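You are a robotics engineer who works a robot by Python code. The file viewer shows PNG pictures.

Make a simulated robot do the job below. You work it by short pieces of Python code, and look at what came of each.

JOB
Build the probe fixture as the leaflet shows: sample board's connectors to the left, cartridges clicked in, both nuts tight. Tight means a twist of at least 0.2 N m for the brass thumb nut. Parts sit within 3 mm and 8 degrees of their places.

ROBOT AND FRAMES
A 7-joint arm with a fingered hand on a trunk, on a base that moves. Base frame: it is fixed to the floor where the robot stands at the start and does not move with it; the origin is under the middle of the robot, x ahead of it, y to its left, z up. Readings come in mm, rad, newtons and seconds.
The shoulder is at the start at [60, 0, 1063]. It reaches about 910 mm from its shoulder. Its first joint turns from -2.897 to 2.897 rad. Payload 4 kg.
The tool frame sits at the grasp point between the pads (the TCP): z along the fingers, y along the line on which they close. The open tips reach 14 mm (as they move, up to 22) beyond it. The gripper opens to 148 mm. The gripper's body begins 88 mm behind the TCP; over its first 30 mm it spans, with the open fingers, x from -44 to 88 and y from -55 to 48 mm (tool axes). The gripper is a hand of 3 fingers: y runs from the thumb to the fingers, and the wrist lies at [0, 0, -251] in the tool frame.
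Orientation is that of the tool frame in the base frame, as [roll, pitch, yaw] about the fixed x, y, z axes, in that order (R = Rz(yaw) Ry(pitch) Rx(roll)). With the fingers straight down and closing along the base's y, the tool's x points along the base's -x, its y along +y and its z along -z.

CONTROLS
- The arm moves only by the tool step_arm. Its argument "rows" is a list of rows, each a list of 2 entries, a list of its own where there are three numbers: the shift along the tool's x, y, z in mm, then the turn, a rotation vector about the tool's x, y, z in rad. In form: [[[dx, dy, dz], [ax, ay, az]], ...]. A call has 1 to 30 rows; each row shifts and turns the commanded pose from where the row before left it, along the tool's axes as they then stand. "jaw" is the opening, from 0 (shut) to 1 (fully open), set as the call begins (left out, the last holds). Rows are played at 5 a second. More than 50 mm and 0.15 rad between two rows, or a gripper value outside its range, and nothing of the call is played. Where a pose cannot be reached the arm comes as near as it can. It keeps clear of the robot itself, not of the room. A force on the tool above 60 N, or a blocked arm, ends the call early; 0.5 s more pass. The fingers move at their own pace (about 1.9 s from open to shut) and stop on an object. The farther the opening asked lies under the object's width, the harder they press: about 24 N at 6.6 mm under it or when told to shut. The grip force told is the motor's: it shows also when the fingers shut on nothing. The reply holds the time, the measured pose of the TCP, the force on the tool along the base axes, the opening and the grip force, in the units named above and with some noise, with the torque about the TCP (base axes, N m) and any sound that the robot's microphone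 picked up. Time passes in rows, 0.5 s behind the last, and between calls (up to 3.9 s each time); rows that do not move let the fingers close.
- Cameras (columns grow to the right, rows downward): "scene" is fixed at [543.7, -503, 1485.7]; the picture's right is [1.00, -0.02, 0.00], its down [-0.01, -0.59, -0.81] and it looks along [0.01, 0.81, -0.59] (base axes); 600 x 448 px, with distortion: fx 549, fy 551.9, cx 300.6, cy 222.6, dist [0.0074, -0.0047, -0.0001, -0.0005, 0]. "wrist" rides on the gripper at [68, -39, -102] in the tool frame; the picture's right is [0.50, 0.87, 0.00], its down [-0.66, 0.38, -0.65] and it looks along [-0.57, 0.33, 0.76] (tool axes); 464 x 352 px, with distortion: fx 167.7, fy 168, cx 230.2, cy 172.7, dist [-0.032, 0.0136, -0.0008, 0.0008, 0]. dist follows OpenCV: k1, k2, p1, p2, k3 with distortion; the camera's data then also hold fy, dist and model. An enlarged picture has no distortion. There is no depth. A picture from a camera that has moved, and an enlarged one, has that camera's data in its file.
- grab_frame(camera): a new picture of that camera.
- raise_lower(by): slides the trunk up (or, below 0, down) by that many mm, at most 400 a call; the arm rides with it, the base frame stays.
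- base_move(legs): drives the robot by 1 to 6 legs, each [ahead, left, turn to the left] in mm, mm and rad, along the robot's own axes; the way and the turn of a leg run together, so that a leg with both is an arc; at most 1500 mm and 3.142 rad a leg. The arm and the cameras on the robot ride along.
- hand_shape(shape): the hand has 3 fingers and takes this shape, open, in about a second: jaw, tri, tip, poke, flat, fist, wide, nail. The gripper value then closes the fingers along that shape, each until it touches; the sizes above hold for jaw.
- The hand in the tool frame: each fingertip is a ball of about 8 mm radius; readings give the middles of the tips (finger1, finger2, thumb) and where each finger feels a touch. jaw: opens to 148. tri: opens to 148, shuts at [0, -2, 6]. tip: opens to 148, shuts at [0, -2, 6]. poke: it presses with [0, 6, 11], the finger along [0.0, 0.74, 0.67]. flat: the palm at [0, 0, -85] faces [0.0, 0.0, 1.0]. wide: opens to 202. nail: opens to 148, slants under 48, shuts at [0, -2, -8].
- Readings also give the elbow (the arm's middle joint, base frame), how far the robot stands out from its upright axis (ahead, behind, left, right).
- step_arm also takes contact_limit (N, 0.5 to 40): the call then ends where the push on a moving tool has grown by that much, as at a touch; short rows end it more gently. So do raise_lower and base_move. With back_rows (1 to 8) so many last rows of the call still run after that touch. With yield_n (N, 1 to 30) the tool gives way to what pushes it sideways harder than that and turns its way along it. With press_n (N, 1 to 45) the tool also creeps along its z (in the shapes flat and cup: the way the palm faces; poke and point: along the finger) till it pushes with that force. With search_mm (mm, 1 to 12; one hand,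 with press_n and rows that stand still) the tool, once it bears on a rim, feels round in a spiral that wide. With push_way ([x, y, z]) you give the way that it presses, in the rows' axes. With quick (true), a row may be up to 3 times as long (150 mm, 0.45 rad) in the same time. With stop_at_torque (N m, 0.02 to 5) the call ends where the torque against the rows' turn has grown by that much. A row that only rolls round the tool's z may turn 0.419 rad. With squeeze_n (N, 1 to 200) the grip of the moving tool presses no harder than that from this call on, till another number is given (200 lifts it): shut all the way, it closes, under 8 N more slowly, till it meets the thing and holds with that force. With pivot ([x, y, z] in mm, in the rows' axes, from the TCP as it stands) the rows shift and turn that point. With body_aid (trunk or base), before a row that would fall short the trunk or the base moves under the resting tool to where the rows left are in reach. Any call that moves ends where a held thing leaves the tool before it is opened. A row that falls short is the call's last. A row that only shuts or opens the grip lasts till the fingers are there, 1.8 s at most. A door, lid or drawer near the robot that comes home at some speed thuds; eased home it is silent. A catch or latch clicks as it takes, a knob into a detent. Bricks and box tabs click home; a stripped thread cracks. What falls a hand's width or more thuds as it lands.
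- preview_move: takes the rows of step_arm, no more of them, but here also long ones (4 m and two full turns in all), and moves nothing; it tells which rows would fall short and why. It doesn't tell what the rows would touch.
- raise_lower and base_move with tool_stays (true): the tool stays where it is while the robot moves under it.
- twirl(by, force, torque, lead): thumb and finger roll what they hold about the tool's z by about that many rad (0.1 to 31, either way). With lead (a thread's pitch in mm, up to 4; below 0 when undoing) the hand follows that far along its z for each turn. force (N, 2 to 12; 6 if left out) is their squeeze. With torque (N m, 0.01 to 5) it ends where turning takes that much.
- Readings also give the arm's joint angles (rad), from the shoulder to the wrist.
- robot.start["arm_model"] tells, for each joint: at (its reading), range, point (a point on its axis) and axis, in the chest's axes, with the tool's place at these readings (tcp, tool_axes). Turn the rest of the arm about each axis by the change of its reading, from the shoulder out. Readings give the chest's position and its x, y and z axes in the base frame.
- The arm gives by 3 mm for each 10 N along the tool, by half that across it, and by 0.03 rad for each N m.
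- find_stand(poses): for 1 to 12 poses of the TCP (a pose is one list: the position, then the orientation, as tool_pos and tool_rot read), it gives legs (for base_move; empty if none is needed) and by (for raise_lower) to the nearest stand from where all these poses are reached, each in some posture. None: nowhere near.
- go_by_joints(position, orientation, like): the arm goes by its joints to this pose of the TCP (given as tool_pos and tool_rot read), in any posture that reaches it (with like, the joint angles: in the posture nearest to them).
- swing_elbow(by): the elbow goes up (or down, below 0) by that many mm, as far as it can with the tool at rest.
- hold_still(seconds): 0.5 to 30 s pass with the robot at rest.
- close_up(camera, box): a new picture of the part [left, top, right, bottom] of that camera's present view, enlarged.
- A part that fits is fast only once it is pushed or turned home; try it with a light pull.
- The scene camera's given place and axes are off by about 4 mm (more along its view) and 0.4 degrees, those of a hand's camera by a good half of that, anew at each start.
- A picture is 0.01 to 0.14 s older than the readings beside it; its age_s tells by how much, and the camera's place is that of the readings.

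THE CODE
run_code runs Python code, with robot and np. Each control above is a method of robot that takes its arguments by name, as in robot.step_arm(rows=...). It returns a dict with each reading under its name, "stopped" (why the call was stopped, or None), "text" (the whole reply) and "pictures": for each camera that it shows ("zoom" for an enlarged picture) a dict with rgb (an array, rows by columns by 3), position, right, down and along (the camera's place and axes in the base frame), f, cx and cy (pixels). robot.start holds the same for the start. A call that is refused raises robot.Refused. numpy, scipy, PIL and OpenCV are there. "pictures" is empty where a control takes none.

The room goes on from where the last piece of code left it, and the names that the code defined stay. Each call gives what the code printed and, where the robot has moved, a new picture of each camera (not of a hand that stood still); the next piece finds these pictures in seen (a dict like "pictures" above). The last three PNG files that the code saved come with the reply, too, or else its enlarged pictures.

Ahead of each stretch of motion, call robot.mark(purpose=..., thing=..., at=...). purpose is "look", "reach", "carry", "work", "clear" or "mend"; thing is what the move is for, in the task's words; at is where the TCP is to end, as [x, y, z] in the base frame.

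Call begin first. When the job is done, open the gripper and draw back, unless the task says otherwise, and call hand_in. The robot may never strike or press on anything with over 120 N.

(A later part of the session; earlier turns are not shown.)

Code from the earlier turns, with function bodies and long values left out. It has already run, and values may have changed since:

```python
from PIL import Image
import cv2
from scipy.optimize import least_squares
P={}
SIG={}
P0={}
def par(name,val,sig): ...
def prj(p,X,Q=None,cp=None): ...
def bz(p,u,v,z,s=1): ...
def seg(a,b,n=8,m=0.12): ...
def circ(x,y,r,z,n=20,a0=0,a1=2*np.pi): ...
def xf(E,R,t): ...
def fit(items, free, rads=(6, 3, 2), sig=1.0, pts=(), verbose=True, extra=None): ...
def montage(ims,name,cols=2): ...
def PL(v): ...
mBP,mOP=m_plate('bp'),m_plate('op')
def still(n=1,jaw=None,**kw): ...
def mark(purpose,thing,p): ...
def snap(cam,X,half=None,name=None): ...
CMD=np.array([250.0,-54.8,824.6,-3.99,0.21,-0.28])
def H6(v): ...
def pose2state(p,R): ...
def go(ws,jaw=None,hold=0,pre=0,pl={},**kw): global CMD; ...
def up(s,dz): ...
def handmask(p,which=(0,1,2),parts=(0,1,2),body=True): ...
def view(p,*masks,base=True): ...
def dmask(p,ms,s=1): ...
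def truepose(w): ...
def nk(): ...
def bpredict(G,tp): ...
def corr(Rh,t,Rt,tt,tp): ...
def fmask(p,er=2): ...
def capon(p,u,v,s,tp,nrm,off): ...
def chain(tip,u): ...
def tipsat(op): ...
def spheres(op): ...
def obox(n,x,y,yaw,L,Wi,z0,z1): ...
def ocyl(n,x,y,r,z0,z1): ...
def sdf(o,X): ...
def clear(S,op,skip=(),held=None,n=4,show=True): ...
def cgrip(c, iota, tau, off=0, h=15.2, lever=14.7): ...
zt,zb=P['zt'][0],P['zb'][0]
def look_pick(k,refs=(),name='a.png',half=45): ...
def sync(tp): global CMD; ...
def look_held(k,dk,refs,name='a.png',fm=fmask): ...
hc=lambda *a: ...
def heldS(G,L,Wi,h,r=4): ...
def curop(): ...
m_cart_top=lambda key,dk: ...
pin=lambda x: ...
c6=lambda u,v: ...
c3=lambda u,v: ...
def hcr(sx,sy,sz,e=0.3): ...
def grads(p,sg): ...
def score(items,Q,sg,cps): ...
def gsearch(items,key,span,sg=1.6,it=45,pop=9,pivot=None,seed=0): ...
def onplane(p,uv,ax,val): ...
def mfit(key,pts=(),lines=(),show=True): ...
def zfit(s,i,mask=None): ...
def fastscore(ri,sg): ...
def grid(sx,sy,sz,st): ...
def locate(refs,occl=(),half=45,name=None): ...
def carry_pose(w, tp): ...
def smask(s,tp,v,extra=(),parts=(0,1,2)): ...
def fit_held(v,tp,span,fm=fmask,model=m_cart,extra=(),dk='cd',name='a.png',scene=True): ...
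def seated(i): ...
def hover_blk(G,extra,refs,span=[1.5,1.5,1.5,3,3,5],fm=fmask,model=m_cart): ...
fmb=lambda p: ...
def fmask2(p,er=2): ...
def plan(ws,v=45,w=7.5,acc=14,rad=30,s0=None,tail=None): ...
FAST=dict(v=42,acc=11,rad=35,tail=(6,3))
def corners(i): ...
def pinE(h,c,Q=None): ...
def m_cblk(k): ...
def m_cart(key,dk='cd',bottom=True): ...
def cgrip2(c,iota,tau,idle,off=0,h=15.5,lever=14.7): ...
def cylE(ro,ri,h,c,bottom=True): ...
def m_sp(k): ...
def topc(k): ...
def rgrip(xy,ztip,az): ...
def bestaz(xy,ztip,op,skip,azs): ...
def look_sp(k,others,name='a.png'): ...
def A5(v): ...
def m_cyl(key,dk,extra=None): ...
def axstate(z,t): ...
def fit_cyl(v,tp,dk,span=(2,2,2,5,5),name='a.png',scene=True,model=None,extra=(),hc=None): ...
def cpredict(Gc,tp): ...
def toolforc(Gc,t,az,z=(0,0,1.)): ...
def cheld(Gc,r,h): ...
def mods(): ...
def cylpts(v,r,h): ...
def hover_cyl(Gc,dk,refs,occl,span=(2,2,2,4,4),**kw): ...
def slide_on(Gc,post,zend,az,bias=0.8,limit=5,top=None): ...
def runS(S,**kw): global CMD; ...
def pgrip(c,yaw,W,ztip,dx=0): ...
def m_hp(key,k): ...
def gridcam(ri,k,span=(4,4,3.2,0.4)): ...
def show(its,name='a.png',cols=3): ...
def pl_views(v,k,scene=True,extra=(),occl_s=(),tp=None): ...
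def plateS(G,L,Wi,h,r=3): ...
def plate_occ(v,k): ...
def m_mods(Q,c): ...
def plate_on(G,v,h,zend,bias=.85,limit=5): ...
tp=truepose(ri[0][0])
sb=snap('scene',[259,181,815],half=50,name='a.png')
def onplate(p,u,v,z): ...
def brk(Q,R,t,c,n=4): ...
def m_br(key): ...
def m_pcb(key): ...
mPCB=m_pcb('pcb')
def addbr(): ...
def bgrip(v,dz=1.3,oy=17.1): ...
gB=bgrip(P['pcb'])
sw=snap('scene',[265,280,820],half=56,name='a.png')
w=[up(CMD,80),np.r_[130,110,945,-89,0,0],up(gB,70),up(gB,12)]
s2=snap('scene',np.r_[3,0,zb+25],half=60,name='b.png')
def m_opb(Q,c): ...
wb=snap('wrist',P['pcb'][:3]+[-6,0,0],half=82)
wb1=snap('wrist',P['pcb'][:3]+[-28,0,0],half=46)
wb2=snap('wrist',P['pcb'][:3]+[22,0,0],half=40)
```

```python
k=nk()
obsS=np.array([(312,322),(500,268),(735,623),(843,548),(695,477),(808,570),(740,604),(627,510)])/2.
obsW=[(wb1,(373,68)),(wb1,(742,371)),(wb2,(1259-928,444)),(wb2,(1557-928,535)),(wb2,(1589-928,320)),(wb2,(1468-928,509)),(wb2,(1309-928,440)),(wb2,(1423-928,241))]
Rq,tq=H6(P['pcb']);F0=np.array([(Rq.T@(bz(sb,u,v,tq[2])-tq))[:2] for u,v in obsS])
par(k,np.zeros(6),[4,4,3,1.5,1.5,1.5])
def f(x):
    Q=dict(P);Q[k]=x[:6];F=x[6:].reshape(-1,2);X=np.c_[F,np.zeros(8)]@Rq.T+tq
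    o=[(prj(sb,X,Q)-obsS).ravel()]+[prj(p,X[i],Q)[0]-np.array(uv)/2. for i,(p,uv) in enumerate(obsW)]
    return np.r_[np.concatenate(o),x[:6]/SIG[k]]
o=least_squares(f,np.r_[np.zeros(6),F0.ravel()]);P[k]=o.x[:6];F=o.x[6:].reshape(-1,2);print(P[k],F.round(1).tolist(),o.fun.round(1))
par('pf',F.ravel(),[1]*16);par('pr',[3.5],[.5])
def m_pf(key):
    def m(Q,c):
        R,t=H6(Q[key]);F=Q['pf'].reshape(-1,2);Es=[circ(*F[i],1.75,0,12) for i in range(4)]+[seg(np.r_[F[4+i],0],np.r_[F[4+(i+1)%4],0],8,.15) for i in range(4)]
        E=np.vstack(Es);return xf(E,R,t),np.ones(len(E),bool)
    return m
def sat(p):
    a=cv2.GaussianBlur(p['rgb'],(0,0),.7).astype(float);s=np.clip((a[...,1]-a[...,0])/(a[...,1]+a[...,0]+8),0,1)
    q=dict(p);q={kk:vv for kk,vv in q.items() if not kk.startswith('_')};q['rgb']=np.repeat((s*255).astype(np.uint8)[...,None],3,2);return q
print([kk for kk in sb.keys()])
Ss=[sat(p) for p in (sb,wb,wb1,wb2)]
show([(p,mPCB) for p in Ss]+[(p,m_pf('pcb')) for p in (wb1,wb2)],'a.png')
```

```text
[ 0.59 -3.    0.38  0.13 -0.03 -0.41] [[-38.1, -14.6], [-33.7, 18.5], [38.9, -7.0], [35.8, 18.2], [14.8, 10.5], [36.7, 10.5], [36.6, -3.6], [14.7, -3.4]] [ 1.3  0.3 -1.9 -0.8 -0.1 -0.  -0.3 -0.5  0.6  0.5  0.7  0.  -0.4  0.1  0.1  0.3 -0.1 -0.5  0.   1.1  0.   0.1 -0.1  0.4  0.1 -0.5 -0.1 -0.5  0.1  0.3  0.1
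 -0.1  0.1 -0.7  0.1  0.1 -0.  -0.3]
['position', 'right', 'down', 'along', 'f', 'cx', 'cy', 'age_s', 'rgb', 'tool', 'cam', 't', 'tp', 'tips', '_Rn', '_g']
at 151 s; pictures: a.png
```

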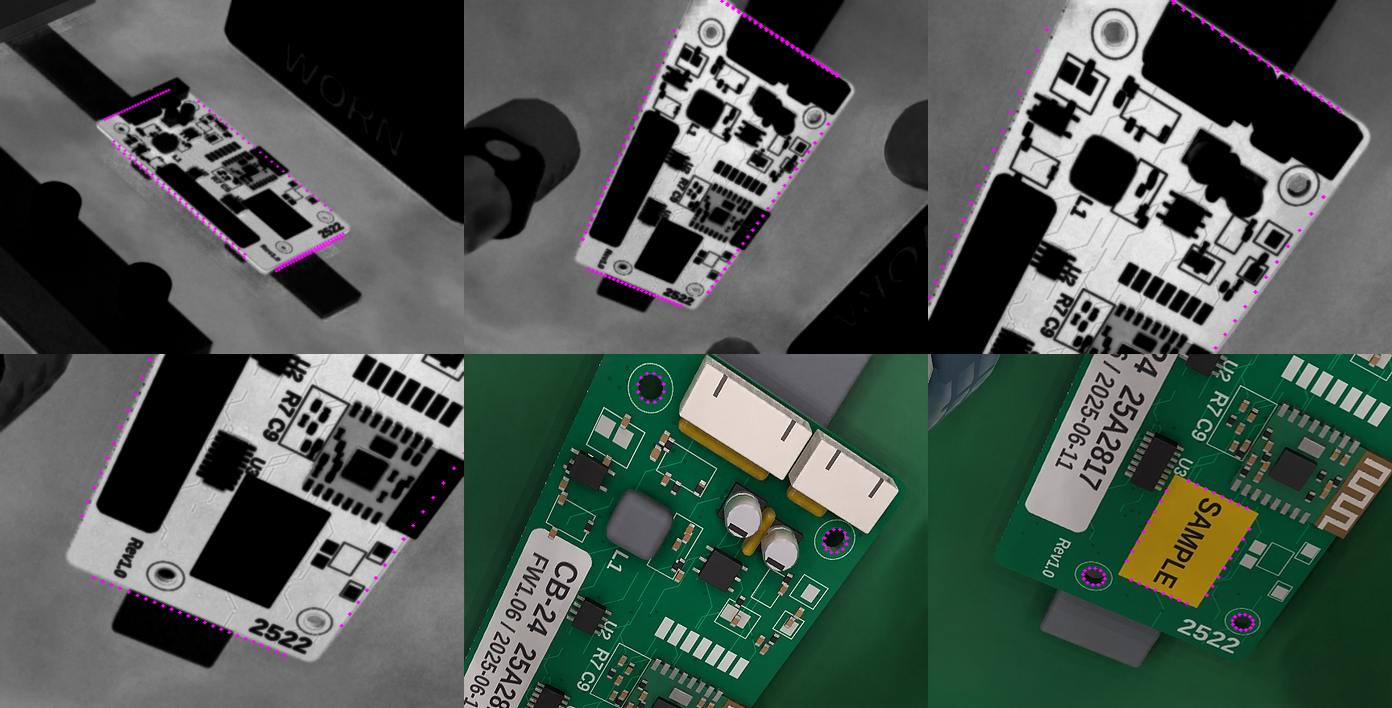

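```python
def m_pcb(key):
    def m(Q,c):
        R,t=H6(Q[key]);L,Wi,h=Q['pcbd'];cl=R.T@(c-t);a,b=L/2,Wi/2
        zf=-h if cl[1]<-b else 0;zr=-h if cl[0]>a else 0;zl=-h if cl[0]<-a else 0;zk=-h if cl[1]>b else 0
        E=np.vstack([seg([-a,-b,zf],[a,-b,zf],30,.05),seg([a,-b,zr],[a,b,zr],16,.08),seg([-a,b,zk],[-5,b,zk],12,.1),seg([15,b,zk],[a,b,zk],10,.1),seg([-a,-b+2,zl],[-a,-14,zl],6,.05)])
        return xf(E,R,t),np.ones(len(E),bool)
    return m
mPCB=m_pcb('pcb');mPF=m_pf('pcb')
wb3=snap('wrist',P['pcb'][:3]+[-42,-14,0],half=40);Ss.append(sat(wb3))
Fw=np.c_[F,np.zeros(8)]@Rq.T+tq
P0[k]=np.zeros(6)
fit([(p,mPCB) for p in Ss],['pcb',k],rads=(8,5,3))
Rq,tq=H6(P['pcb']);par('pf',((Fw-tq)@Rq)[:,:2].ravel(),[1]*16)
wq=snap('wrist',PL(P['bp'])[1]+[100,0,0],half=45)
fit([(p,mPCB) for p in Ss]+[(p,mPF) for p in (sb,wb1,wb2,wb3)]+[(wq,mBP)],['pcb',k,'pf','pcbd'],rads=(4,3,2))
show([(p,mPCB) for p in Ss]+[(p,mPF) for p in (wb1,wb2,sb)]+[(wq,mBP)],'a.png')
tp=truepose(wb);print(pose2state(*tp),pose2state(*tp)-CMD,bgrip(P['pcb']))
```

```text
n 226 median px 0.42
  pcb [255.23 183.31 813.86   0.64   0.     0.04] +- [0.37 0.53 0.56 0.08 0.09 0.07]
  n151.1 [-0.14 -3.05  0.18 -0.44 -0.23 -0.48] +- [0.35 0.59 0.58 1.29 1.43 1.34]
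n 352 median px 0.31
  pcb [255.2  183.21 813.82   0.63  -0.04  -0.02] +- [0.41 0.58 0.6  0.08 0.09 0.08]
  n151.1 [-0.22 -3.22  0.12  0.14 -0.03 -0.14] +- [0.35 0.69 0.59 1.41 1.43 1.28]
  pf [-37.33 -14.59 -32.9   18.19  39.73  -6.46  36.1   18.74  15.01  10.97  37.12  10.86  37.1   -3.34  15.02  -3.3 ] +- [0.09 0.07 0.11 0.1  0.12 0.11 0.14 0.12 0.15 0.22 0.16 0.22 0.16 0.32 0.15 0.32]
  pcbd [89.88 45.06  1.52] +- [0.16 0.1  0.11]
[258.51 197.23 833.76 -88.98  -0.17   0.21] [ 2.97 -3.17  0.56 -0.18 -0.17  0.21] [255.01 200.31 821.02 -89.37   0.     0.  ]
at 151 s; pictures: a.png
```

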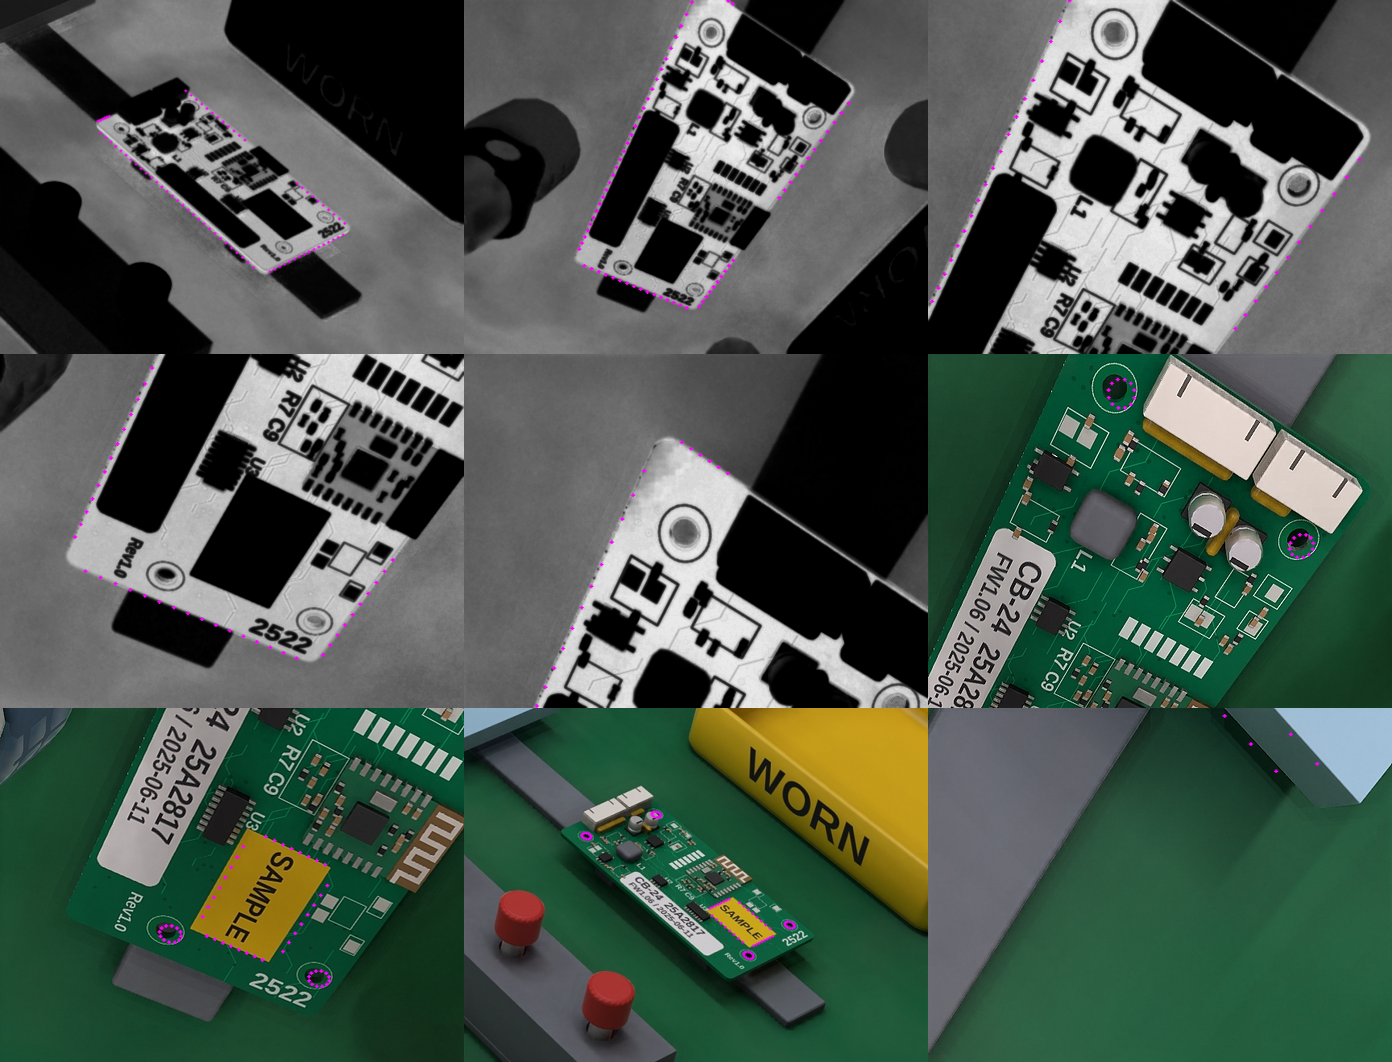

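```python
Rq,tq=H6(P['pcb'])
par('pf',np.array([(Rq.T@(bz(p,uv[0]/2,uv[1]/2,tq[2])-tq))[:2] for p,uv in obsW]).ravel(),[.5]*16)
fit([(p,mPF) for p in (wb1,wb2,wb3)],['pf'],rads=(3,2),verbose=False);print(P['pf'].round(1))
sync(tp);gB=bgrip(P['pcb']);g=gB.copy();g[:2]=CMD[:2]+0.88*(gB[:2]-CMD[:2]);g[2]-=0.3
r=go([g],pl=dict(v=5,w=2,acc=3),contact_limit=6)
def look_pcb(key='pcb'):
    k=nk();R,t=H6(P[key]);ps=[snap('wrist',t+R@x,half=h) for x,h in [([-30,0,0],55),([22,0,0],44)]]
    return k,ps
k,ps=look_pcb();ri=[(view(sat(p),handmask(p,body=False,parts=(2,))),mPCB) for p in ps]+[(p,mPF) for p in ps]
par(k,np.zeros(6),[3,3,3,1.5,1.5,1.5]);gridcam(ri,k,(5,5,3.2,0.4));fit(ri,[k],rads=(4,2.5));show(ri,'a.png',2)
tp=truepose(ps[0]);print(pose2state(*tp),pose2state(*tp)-gB)
```

```text
[-37.4 -15.7 -33.4  17.3  39.4  -7.4  35.9  17.8  15.    9.9  37.1   9.9  37.1  -4.2  15.1  -4.2]
t 152.6 state [250.92 201.56 817.7  -89.47   0.21   0.  ] err [-4.51  1.63 -3.02 -0.09  0.21  0.  ] F [ 0.53 -0.29 -0.1 ] stopped: None
   ft_torque: [-0.02, -0.02, -0.03] | gripper_width: 89.0 | grip_force: 0.1 | fingertips: [[44.4, 26.9, 6.3], [-44.7, 26.3, 5.5], [-0.6, -52.2, 6.3]] | joint angles: [0.056, 1.222, -0.785, 0.951, 0.789, 1.218, -0.723] | joints allow a turn about the tool's z of: [3.84, -2.793]
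n 156 median px 0.48
  n152.6 [ 0.96 -3.01 -2.27 -2.03 -0.8  -1.32] +- [0.15 0.14 0.15 1.15 1.37 0.64]
[254.83 200.41 818.29 -89.52   0.15  -0.05] [-0.18  0.1  -2.74 -0.14  0.15 -0.05]
at 153 s; pictures: scene, wrist, a.png
```

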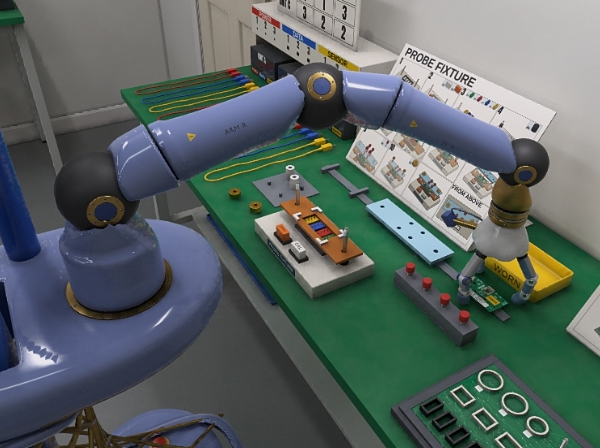

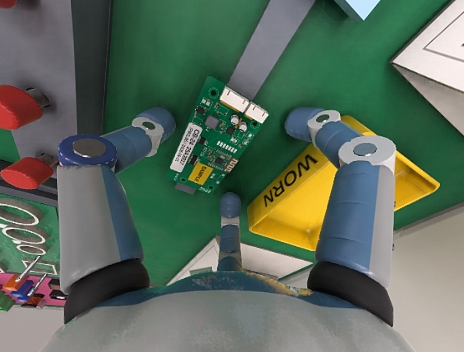

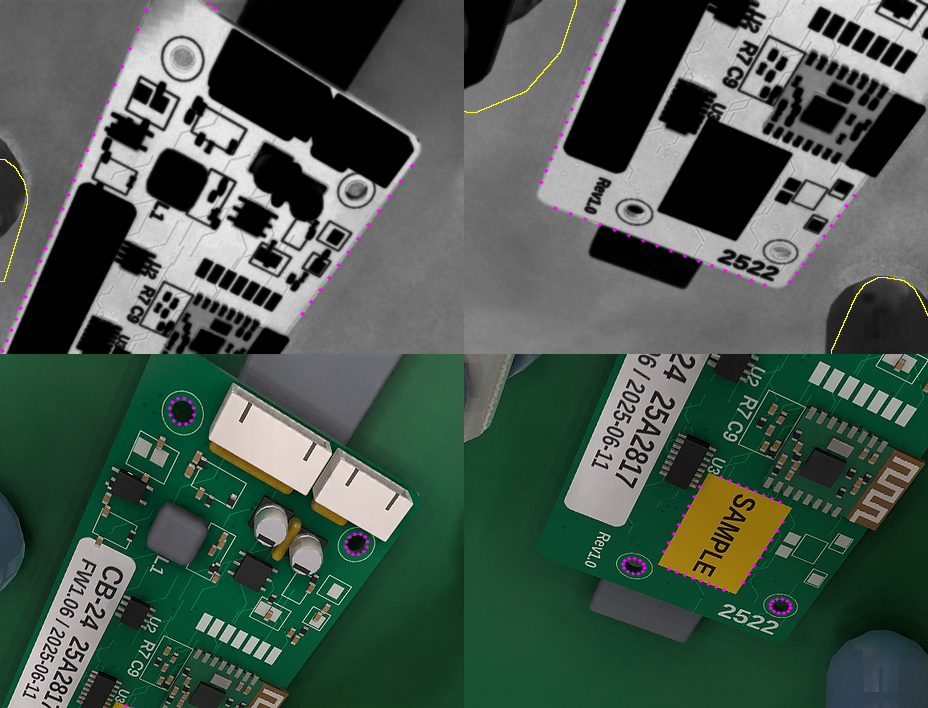

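```python
sync(tp);r=go([up(CMD,2.4)],pl=dict(v=2,w=2,acc=3))
k,ps=look_pcb();ri=[(view(sat(p),handmask(p,body=False,parts=(2,))),mPCB) for p in ps]+[(p,mPF) for p in ps]
par(k,np.zeros(6),[3,3,3,1.5,1.5,1.5]);gridcam(ri,k,(5,5,3.2,0.4));fit(ri,[k],rads=(4,2.5));show(ri,'a.png',2)
tp=truepose(ps[0]);print(pose2state(*tp),pose2state(*tp)-gB)
```

```text
t 153.2 state [250.75 202.91 820.3  -89.47   0.21   0.  ] err [-4.08  2.51 -0.39  0.05  0.05  0.05] F [ 0.04  1.12 -0.3 ] stopped: None
   ft_torque: [0.06, -0.01, -0.03] | gripper_width: 89.0 | grip_force: 0.0 | fingertips: [[44.4, 26.9, 6.3], [-44.7, 26.3, 5.5], [-0.6, -52.2, 6.3]] | joint angles: [0.052, 1.215, -0.785, 0.958, 0.787, 1.218, -0.724] | joints allow a turn about the tool's z of: [3.84, -2.793]
n 161 median px 0.45
  n153.2 [-1.09 -2.6  -1.31 -1.69 -0.69 -1.38] +- [0.15 0.14 0.15 1.14 1.37 0.63]
[254.21 199.73 820.09 -89.54   0.22  -0.13] [-0.8  -0.58 -0.93 -0.16  0.22 -0.13]
at 153 s; pictures: scene, wrist, a.png
```

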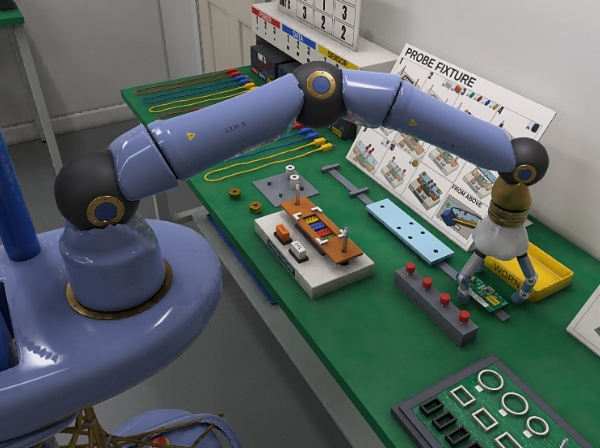

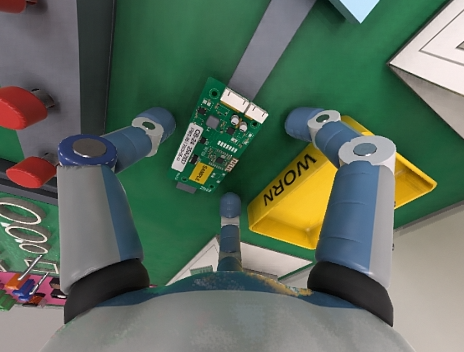

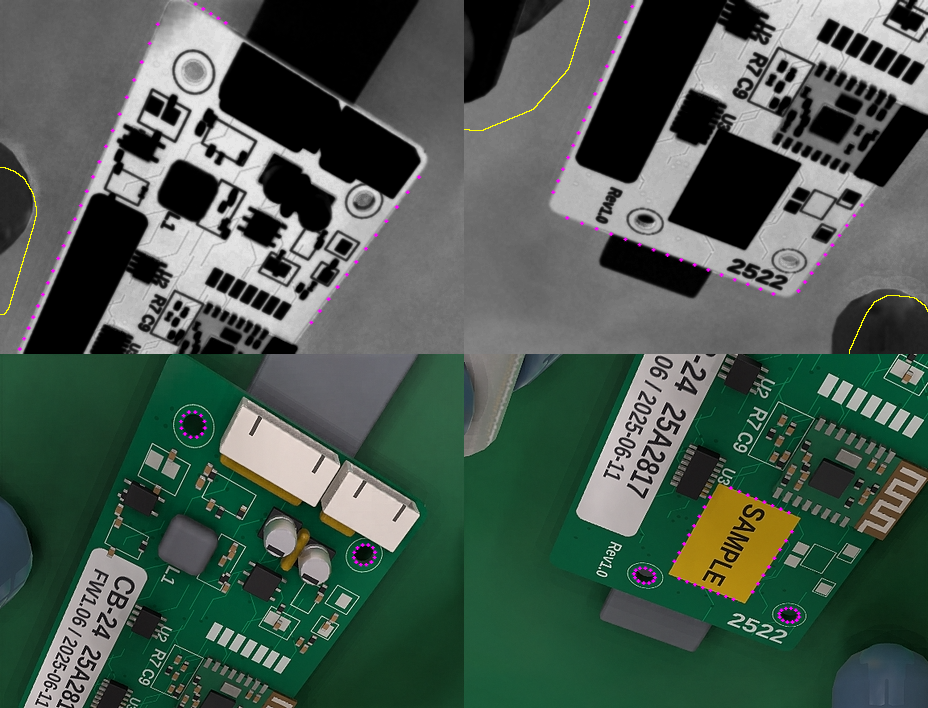

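```python
sync(tp);r=go([up(CMD,1.9)+[.5,.3,0,0,0,0]],pl=dict(v=2,w=2,acc=3))
k,ps=look_pcb();ri=[(view(sat(p),handmask(p,body=False,parts=(2,))),mPCB) for p in ps]+[(p,mPF) for p in ps]
par(k,np.zeros(6),[3,3,3,1.5,1.5,1.5]);gridcam(ri,k,(5,5,3.2,0.4));fit(ri,[k],rads=(4,2.5))
tp=truepose(ps[0]);print(pose2state(*tp),pose2state(*tp)-gB);dz=tp[0][2]-5.9-P['pcb'][2];print('tip centre over board top',dz)
if 1.2<dz<3.0:
    sync(tp);r=still(10,jaw=0,squeeze_n=5)
    s=snap('scene',P['pcb'][:3],half=50,name='a.png')
```

```text
t 153.8 state [250.09 201.91 822.9  -89.47   0.21   0.  ] err [-4.63  1.88  0.91  0.07 -0.01  0.13] F [ 0.01  0.22 -0.9 ] stopped: None
   ft_torque: [0.0, -0.01, -0.02] | gripper_width: 89.0 | grip_force: 0.1 | fingertips: [[44.4, 26.9, 6.3], [-44.7, 26.3, 5.5], [-0.6, -52.2, 6.3]] | joint angles: [0.052, 1.213, -0.785, 0.956, 0.785, 1.223, -0.723] | joints allow a turn about the tool's z of: [3.84, -2.793]
n 160 median px 0.46
  n153.8 [-0.04 -3.16 -0.57 -2.1  -0.84 -1.45] +- [0.15 0.14 0.16 1.17 1.38 0.63]
[254.04 200.01 822.59 -89.52   0.25  -0.07] [-0.97 -0.3   1.57 -0.15  0.25 -0.07]
tip centre over board top 2.869569404253639
t 157.3 state [249.79 202.41 824.2  -89.47   0.21   0.  ] err [-4.25  2.4   1.61  0.05 -0.05  0.07] F [-1.15  0.4   4.4 ] stopped: None
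   mean force: [0.25, 0.24, 1.81] | ft_torque: [0.01, 0.03, 0.01] | gripper_width: 41.0 | grip_force: 0.0 | fingertips: [[9.3, 6.9, 7.2], [-10.6, 7.5, 5.8], [-0.9, -45.9, 5.8]] | touch: [[9.9, 2.7, 11.2], [-11.4, 2.5, 10.9], [-0.1, -42.3, 11.1]] | joint angles: [0.052, 1.211, -0.787, 0.953, 0.784, 1.227, -0.721] | joints allow a turn about the tool's z of: [3.84, -2.793]
at 157 s; pictures: scene, wrist, a.png
```

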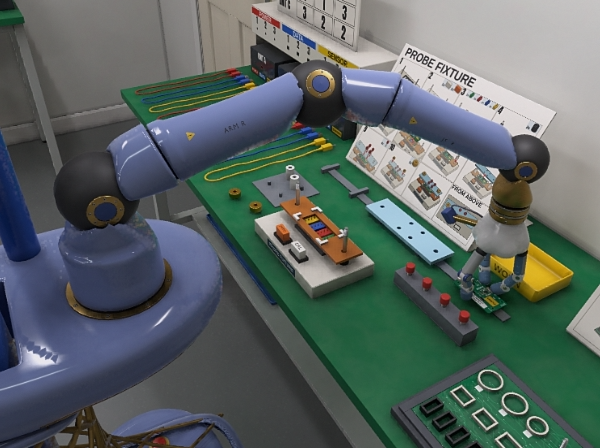

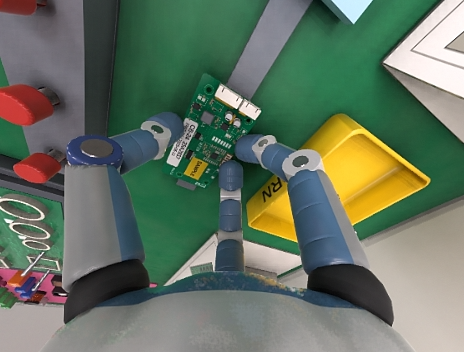

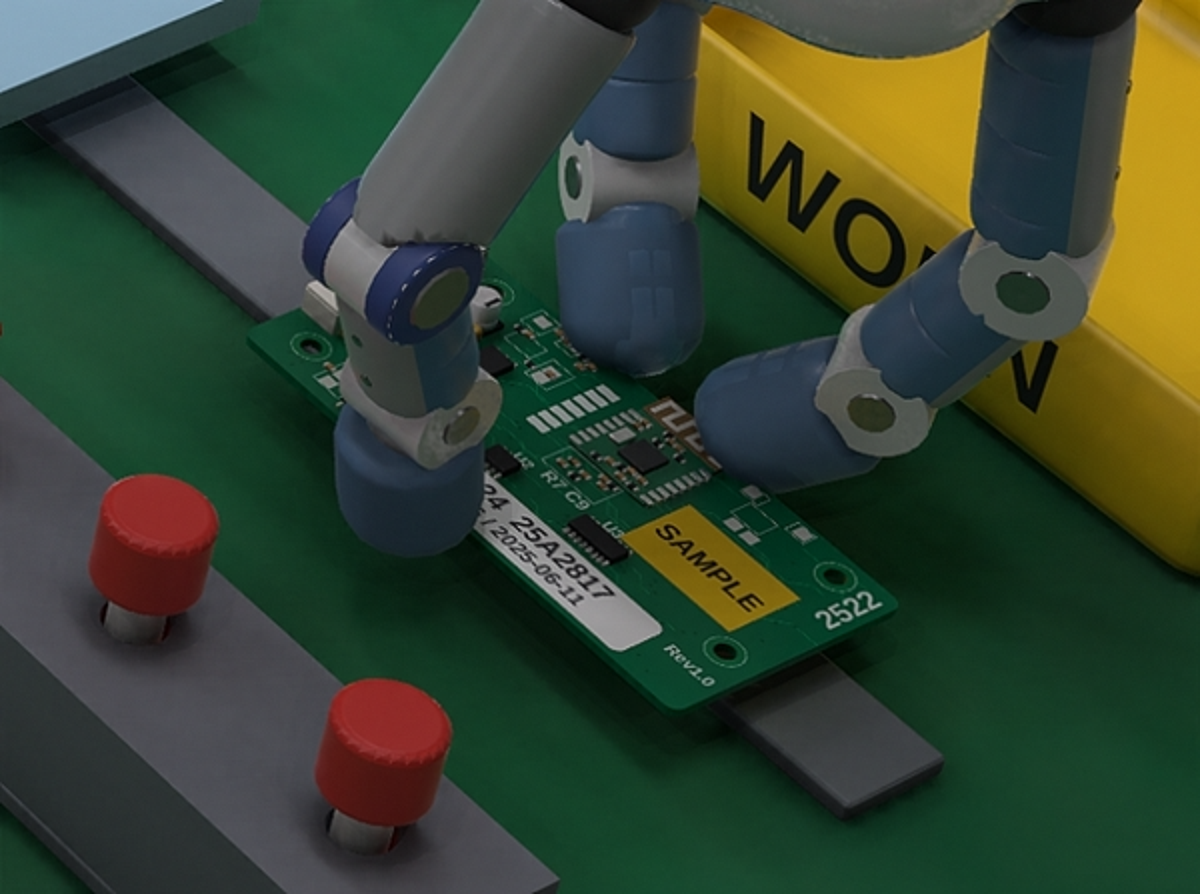

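```python
def fit_pcb(v,ksig=(2,2,2,1.5,1.5,1.5),psig=(2,2,.3,1.5,.3,.3),refs=(),name='a.png',scene=True,search=True):
    par('pcb',v,psig);k,ps=look_pcb();P0[k]=np.zeros(6);SIG[k]=np.array(ksig,float)
    its=[]
    if scene:
        q=snap('scene',v[:3],half=50);hm=handmask(q);its=[(view(sat(q),hm),mPCB),(view(q,hm),mPF)]
        if search: gsearch(its,'pcb',[3,3,.2,2,.1,.1],it=20,pop=6)
    ri=[(view(sat(p),handmask(p,body=False,parts=(2,))),mPCB) for p in ps]+[(view(p,handmask(p,body=False,parts=(2,))),mPF) for p in ps]
    if search: gridcam(ri,k,(5,5,3.2,0.4))
    fit(ri+its+list(refs),[k,'pcb'],rads=(4,2.5));show(ri+its,name,3)
    tp=truepose(ps[0]);R,t=H6(P['pcb']);print('tool',pose2state(*tp),'in board frame',R.T@(tp[0]-t));return tp
tp=fit_pcb(P['pcb']+[0,-2.5,0,0,0,0]);v_before=P['pcb'].copy()
mark('mend','sample board',gB[:3]);r=still(3,jaw=89)
tp=fit_pcb(P['pcb'],name='b.png');print(P['pcb']-v_before)
```

```text
n 242 median px 0.41
  n157.3 [ 1.49 -3.08 -1.18 -0.17 -0.4   0.59] +- [0.24 0.33 0.33 1.36 1.42 1.35]
  pcb [255.95 180.26 813.88  -0.36   0.26  -0.01] +- [0.19 0.27 0.28 0.08 0.14 0.1 ]
tool [253.38 201.18 825.1  -89.4    0.21  -0.03] in board frame [-2.7  20.96 11.13]
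t 159.1 state [249.75 202.55 824.1  -89.47   0.21   0.  ] err [-4.29  2.54  1.51  0.05 -0.05  0.07] F [0.02 0.45 0.4 ] stopped: None
   mean force: [0.02, -0.02, 0.88] | ft_torque: [0.0, 0.01, 0.0] | gripper_width: 88.5 | grip_force: 0.1 | fingertips: [[44.3, 26.1, 5.9], [-45.2, 26.0, 5.8], [0.4, -51.1, 6.4]] | joint angles: [0.052, 1.21, -0.787, 0.955, 0.784, 1.227, -0.721] | joints allow a turn about the tool's z of: [3.84, -2.793]
n 249 median px 0.53
  n159.1 [ 1.93 -2.93 -1.46  0.12  0.93  0.06] +- [0.24 0.33 0.33 1.36 1.42 1.34]
  pcb [256.5  176.02 813.82  -1.83   0.76   0.07] +- [0.19 0.28 0.28 0.08 0.16 0.1 ]
tool [253.33 201.51 824.53 -89.44   0.14   0.01] in board frame [-4.   25.52 10.37]
[ 0.56 -4.24 -0.06 -1.47  0.5   0.08]
at 159 s; pictures: scene, wrist, a.png, b.png
```

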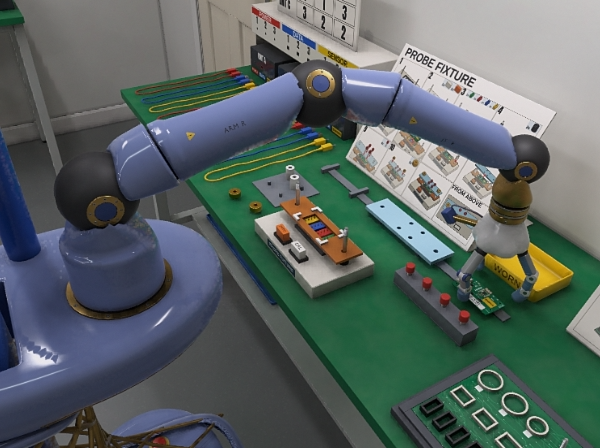

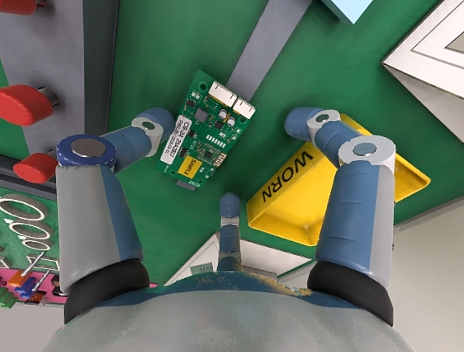

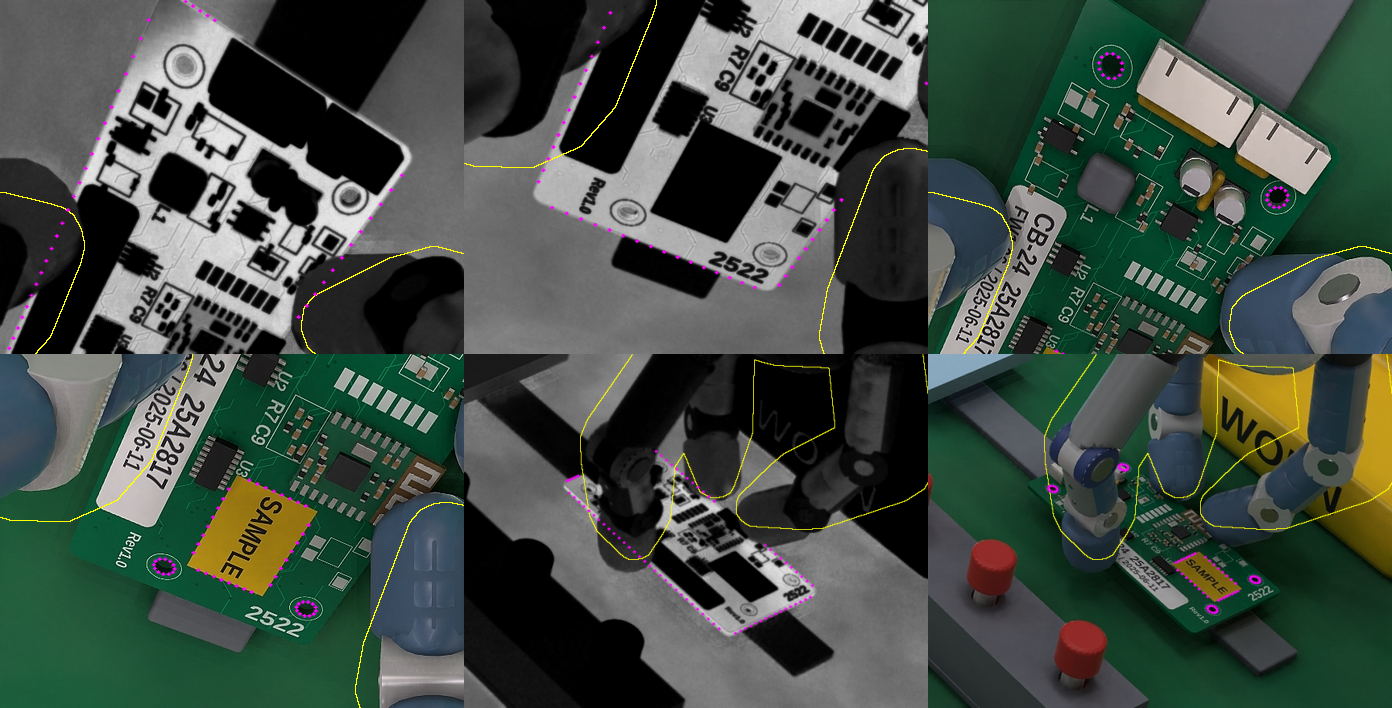

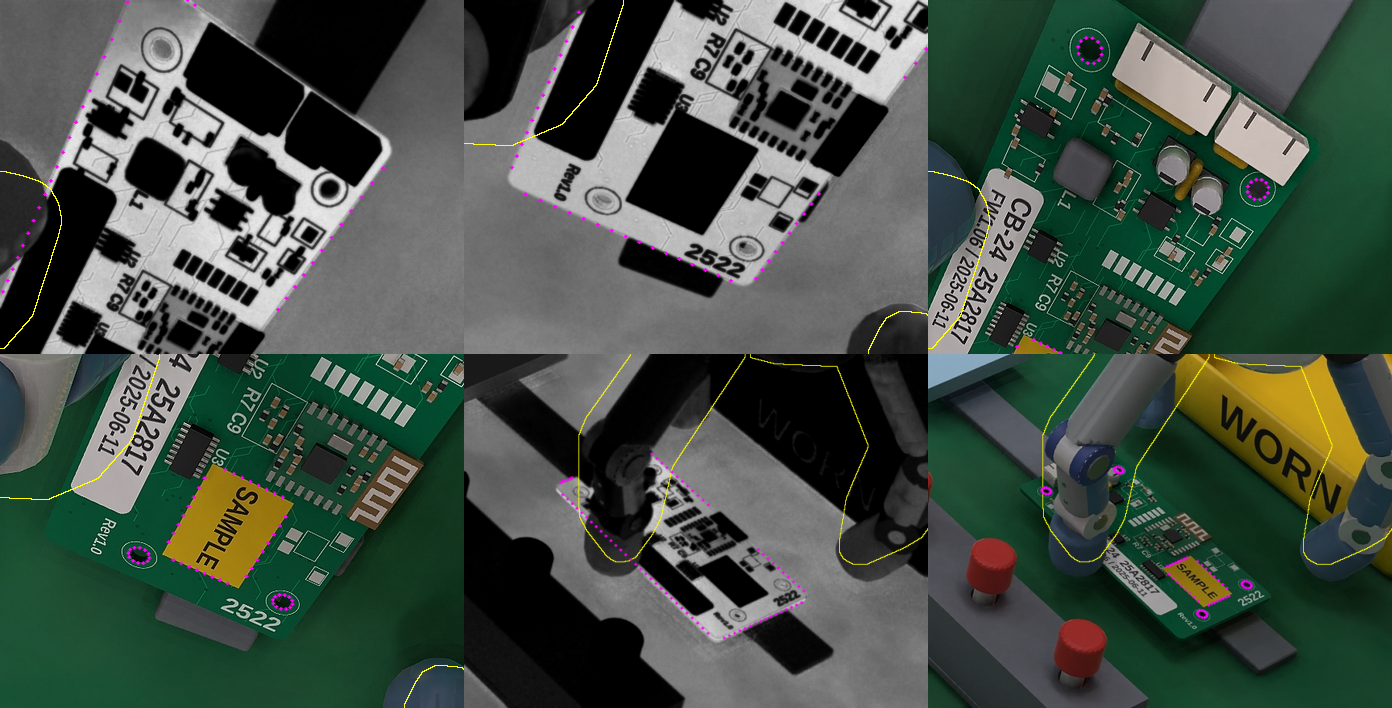

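```python
sync(tp);v=P['pcb'].copy();v[4:]=0;gB=bgrip(v,dz=0.1,oy=16);print(gB)
a=CMD+[0,-.5,2.5,0,0,0];b=gB.copy();b[2]=CMD[2]+2.5;b[:2]=CMD[:2]+0.9*(gB[:2]-CMD[:2]);c=b.copy();c[2]=gB[2]+0.4
r=go([a,b,c],pl=dict(v=4,w=2,acc=3,rad=2),contact_limit=5)
v[2]=813.85;tp=fit_pcb(v);print('tip centre over board top',tp[0][2]-6.05-P['pcb'][2])
```

```text
[257.01 192.01 819.82 -91.83   0.     0.  ]
t 160.7 state [255.01 194.88 818.4  -91.82  -0.1   -0.23] err [-1.63  1.92 -1.82  0.01 -0.1  -0.23] F [-0.73  0.74 -0.3 ] stopped: None
   ft_torque: [0.01, 0.02, -0.02] | gripper_width: 88.5 | grip_force: 0.0 | fingertips: [[44.3, 26.1, 5.9], [-45.2, 26.0, 5.8], [0.4, -51.1, 6.4]] | joint angles: [0.045, 1.204, -0.789, 0.998, 0.785, 1.201, -0.705] | joints allow a turn about the tool's z of: [3.84, -2.967]
n 257 median px 0.5
  n160.7 [ 0.25 -3.39 -1.17  0.1  -0.38 -0.12] +- [0.24 0.33 0.32 1.36 1.42 1.37]
  pcb [256.67 175.36 813.87  -1.62   0.15   0.2 ] +- [0.2  0.28 0.28 0.09 0.14 0.1 ]
tool [257.89 193.11 818.25 -91.72  -0.03  -0.36] in board frame [ 0.7  17.8   4.33]
tip centre over board top -1.6729796792612888
at 161 s; pictures: scene, wrist, a.png
```

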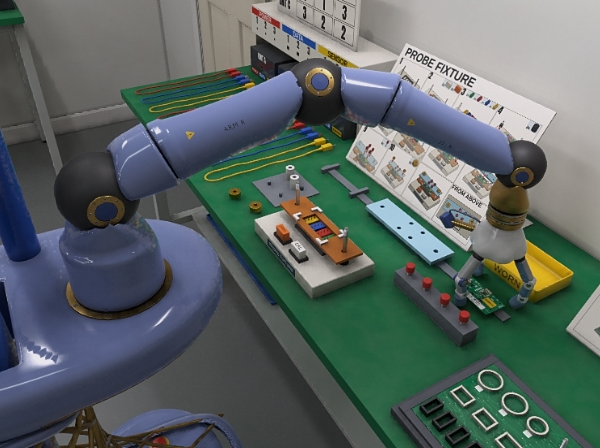

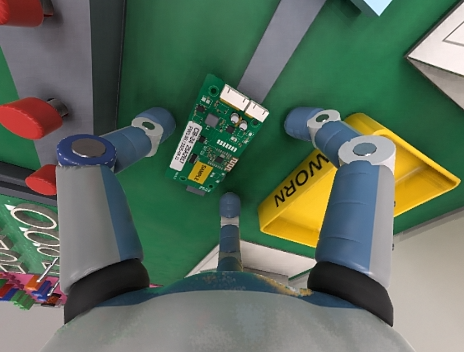

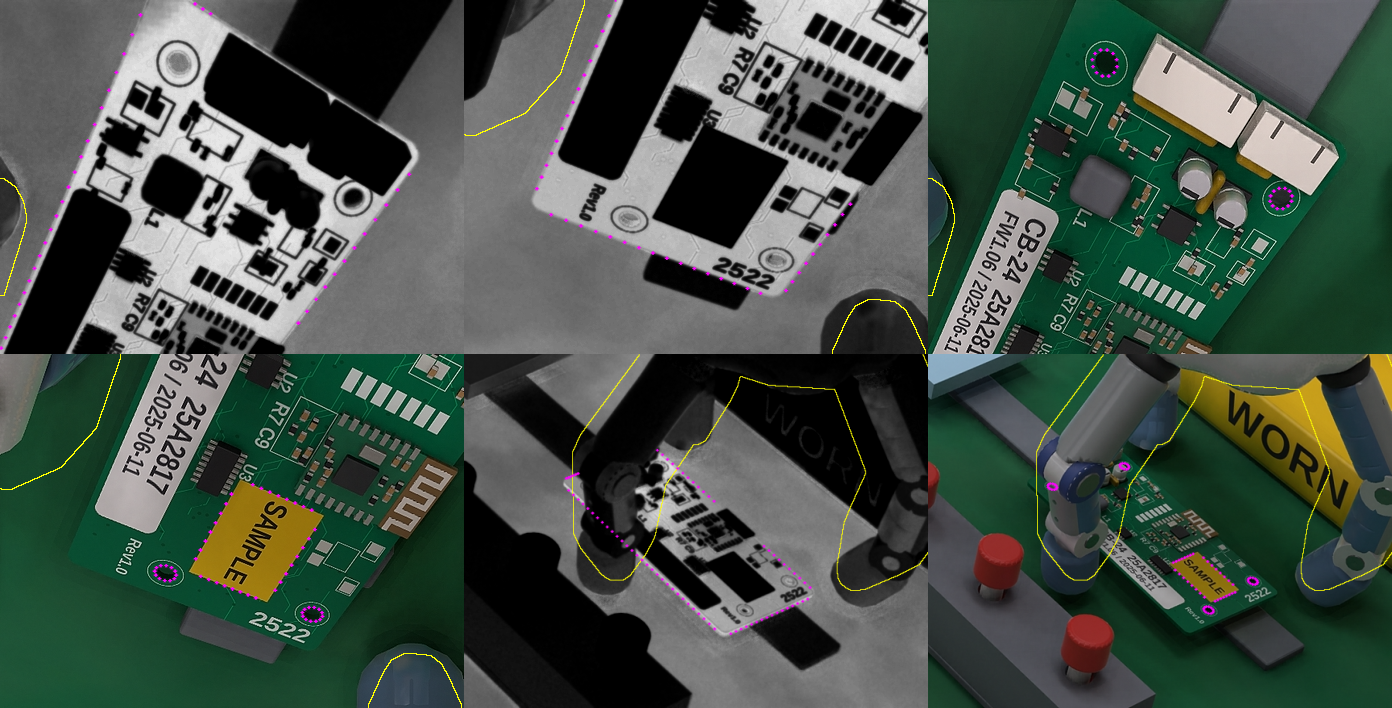

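```python
sync(tp);r=go([CMD+[-1.2,2.0,1.7,0,0,0]],pl=dict(v=2,w=2,acc=3))
v=P['pcb'].copy();v[2]=813.85;v[4:]=0;tp=fit_pcb(v,search=True);dz=tp[0][2]-6.05-P['pcb'][2];print('tip centre over board top',dz)
if -1.2<dz<0.5:
    sync(tp);r=still(11,jaw=0,squeeze_n=5)
    s=snap('scene',P['pcb'][:3],half=50,name='b.png')
```

```text
t 161.5 state [254.11 195.72 821.   -91.82  -0.1   -0.23] err [-2.58  0.6   1.05 -0.09 -0.07  0.13] F [-0.74 -0.51 -0.2 ] stopped: None
   ft_torque: [-0.02, 0.02, -0.03] | gripper_width: 88.5 | grip_force: 0.0 | fingertips: [[44.3, 26.1, 5.9], [-45.2, 26.0, 5.8], [0.4, -51.1, 6.4]] | joint angles: [0.045, 1.204, -0.789, 0.99, 0.782, 1.206, -0.698] | joints allow a turn about the tool's z of: [3.84, -2.793]
n 263 median px 0.55
  n161.5 [ 0.05 -3.   -0.61 -0.32 -0.38  0.24] +- [0.24 0.33 0.32 1.36 1.42 1.36]
  pcb [256.74 175.31 813.88  -1.51   0.26   0.24] +- [0.2  0.28 0.28 0.09 0.14 0.1 ]
tool [256.67 194.7  820.21 -91.65  -0.01  -0.26] in board frame [-0.61 19.41  6.24]
tip centre over board top 0.2775022587708236
t 164.7 state [254.29 197.1  820.7  -91.82  -0.1   -0.23] err [-2.38  2.39  0.49 -0.17 -0.09  0.04] F [-0.53  0.06  2.3 ] stopped: None
   mean force: [-0.08, 0.31, 0.61] | ft_torque: [0.01, -0.02, -0.01] | gripper_width: 57.3 | grip_force: 5.3 | fingertips: [[27.7, 17.4, 5.4], [-26.5, 18.3, 4.4], [-0.3, -37.5, 6.7]] | touch: [[27.9, 12.2, 7.1], [-26.3, 12.1, 8.4], [0.3, -32.9, 7.3]] | joint angles: [0.045, 1.204, -0.789, 0.99, 0.782, 1.206, -0.698] | joints allow a turn about the tool's z of: [3.84, -2.793]
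at 165 s; pictures: scene, wrist, a.png, b.png
```

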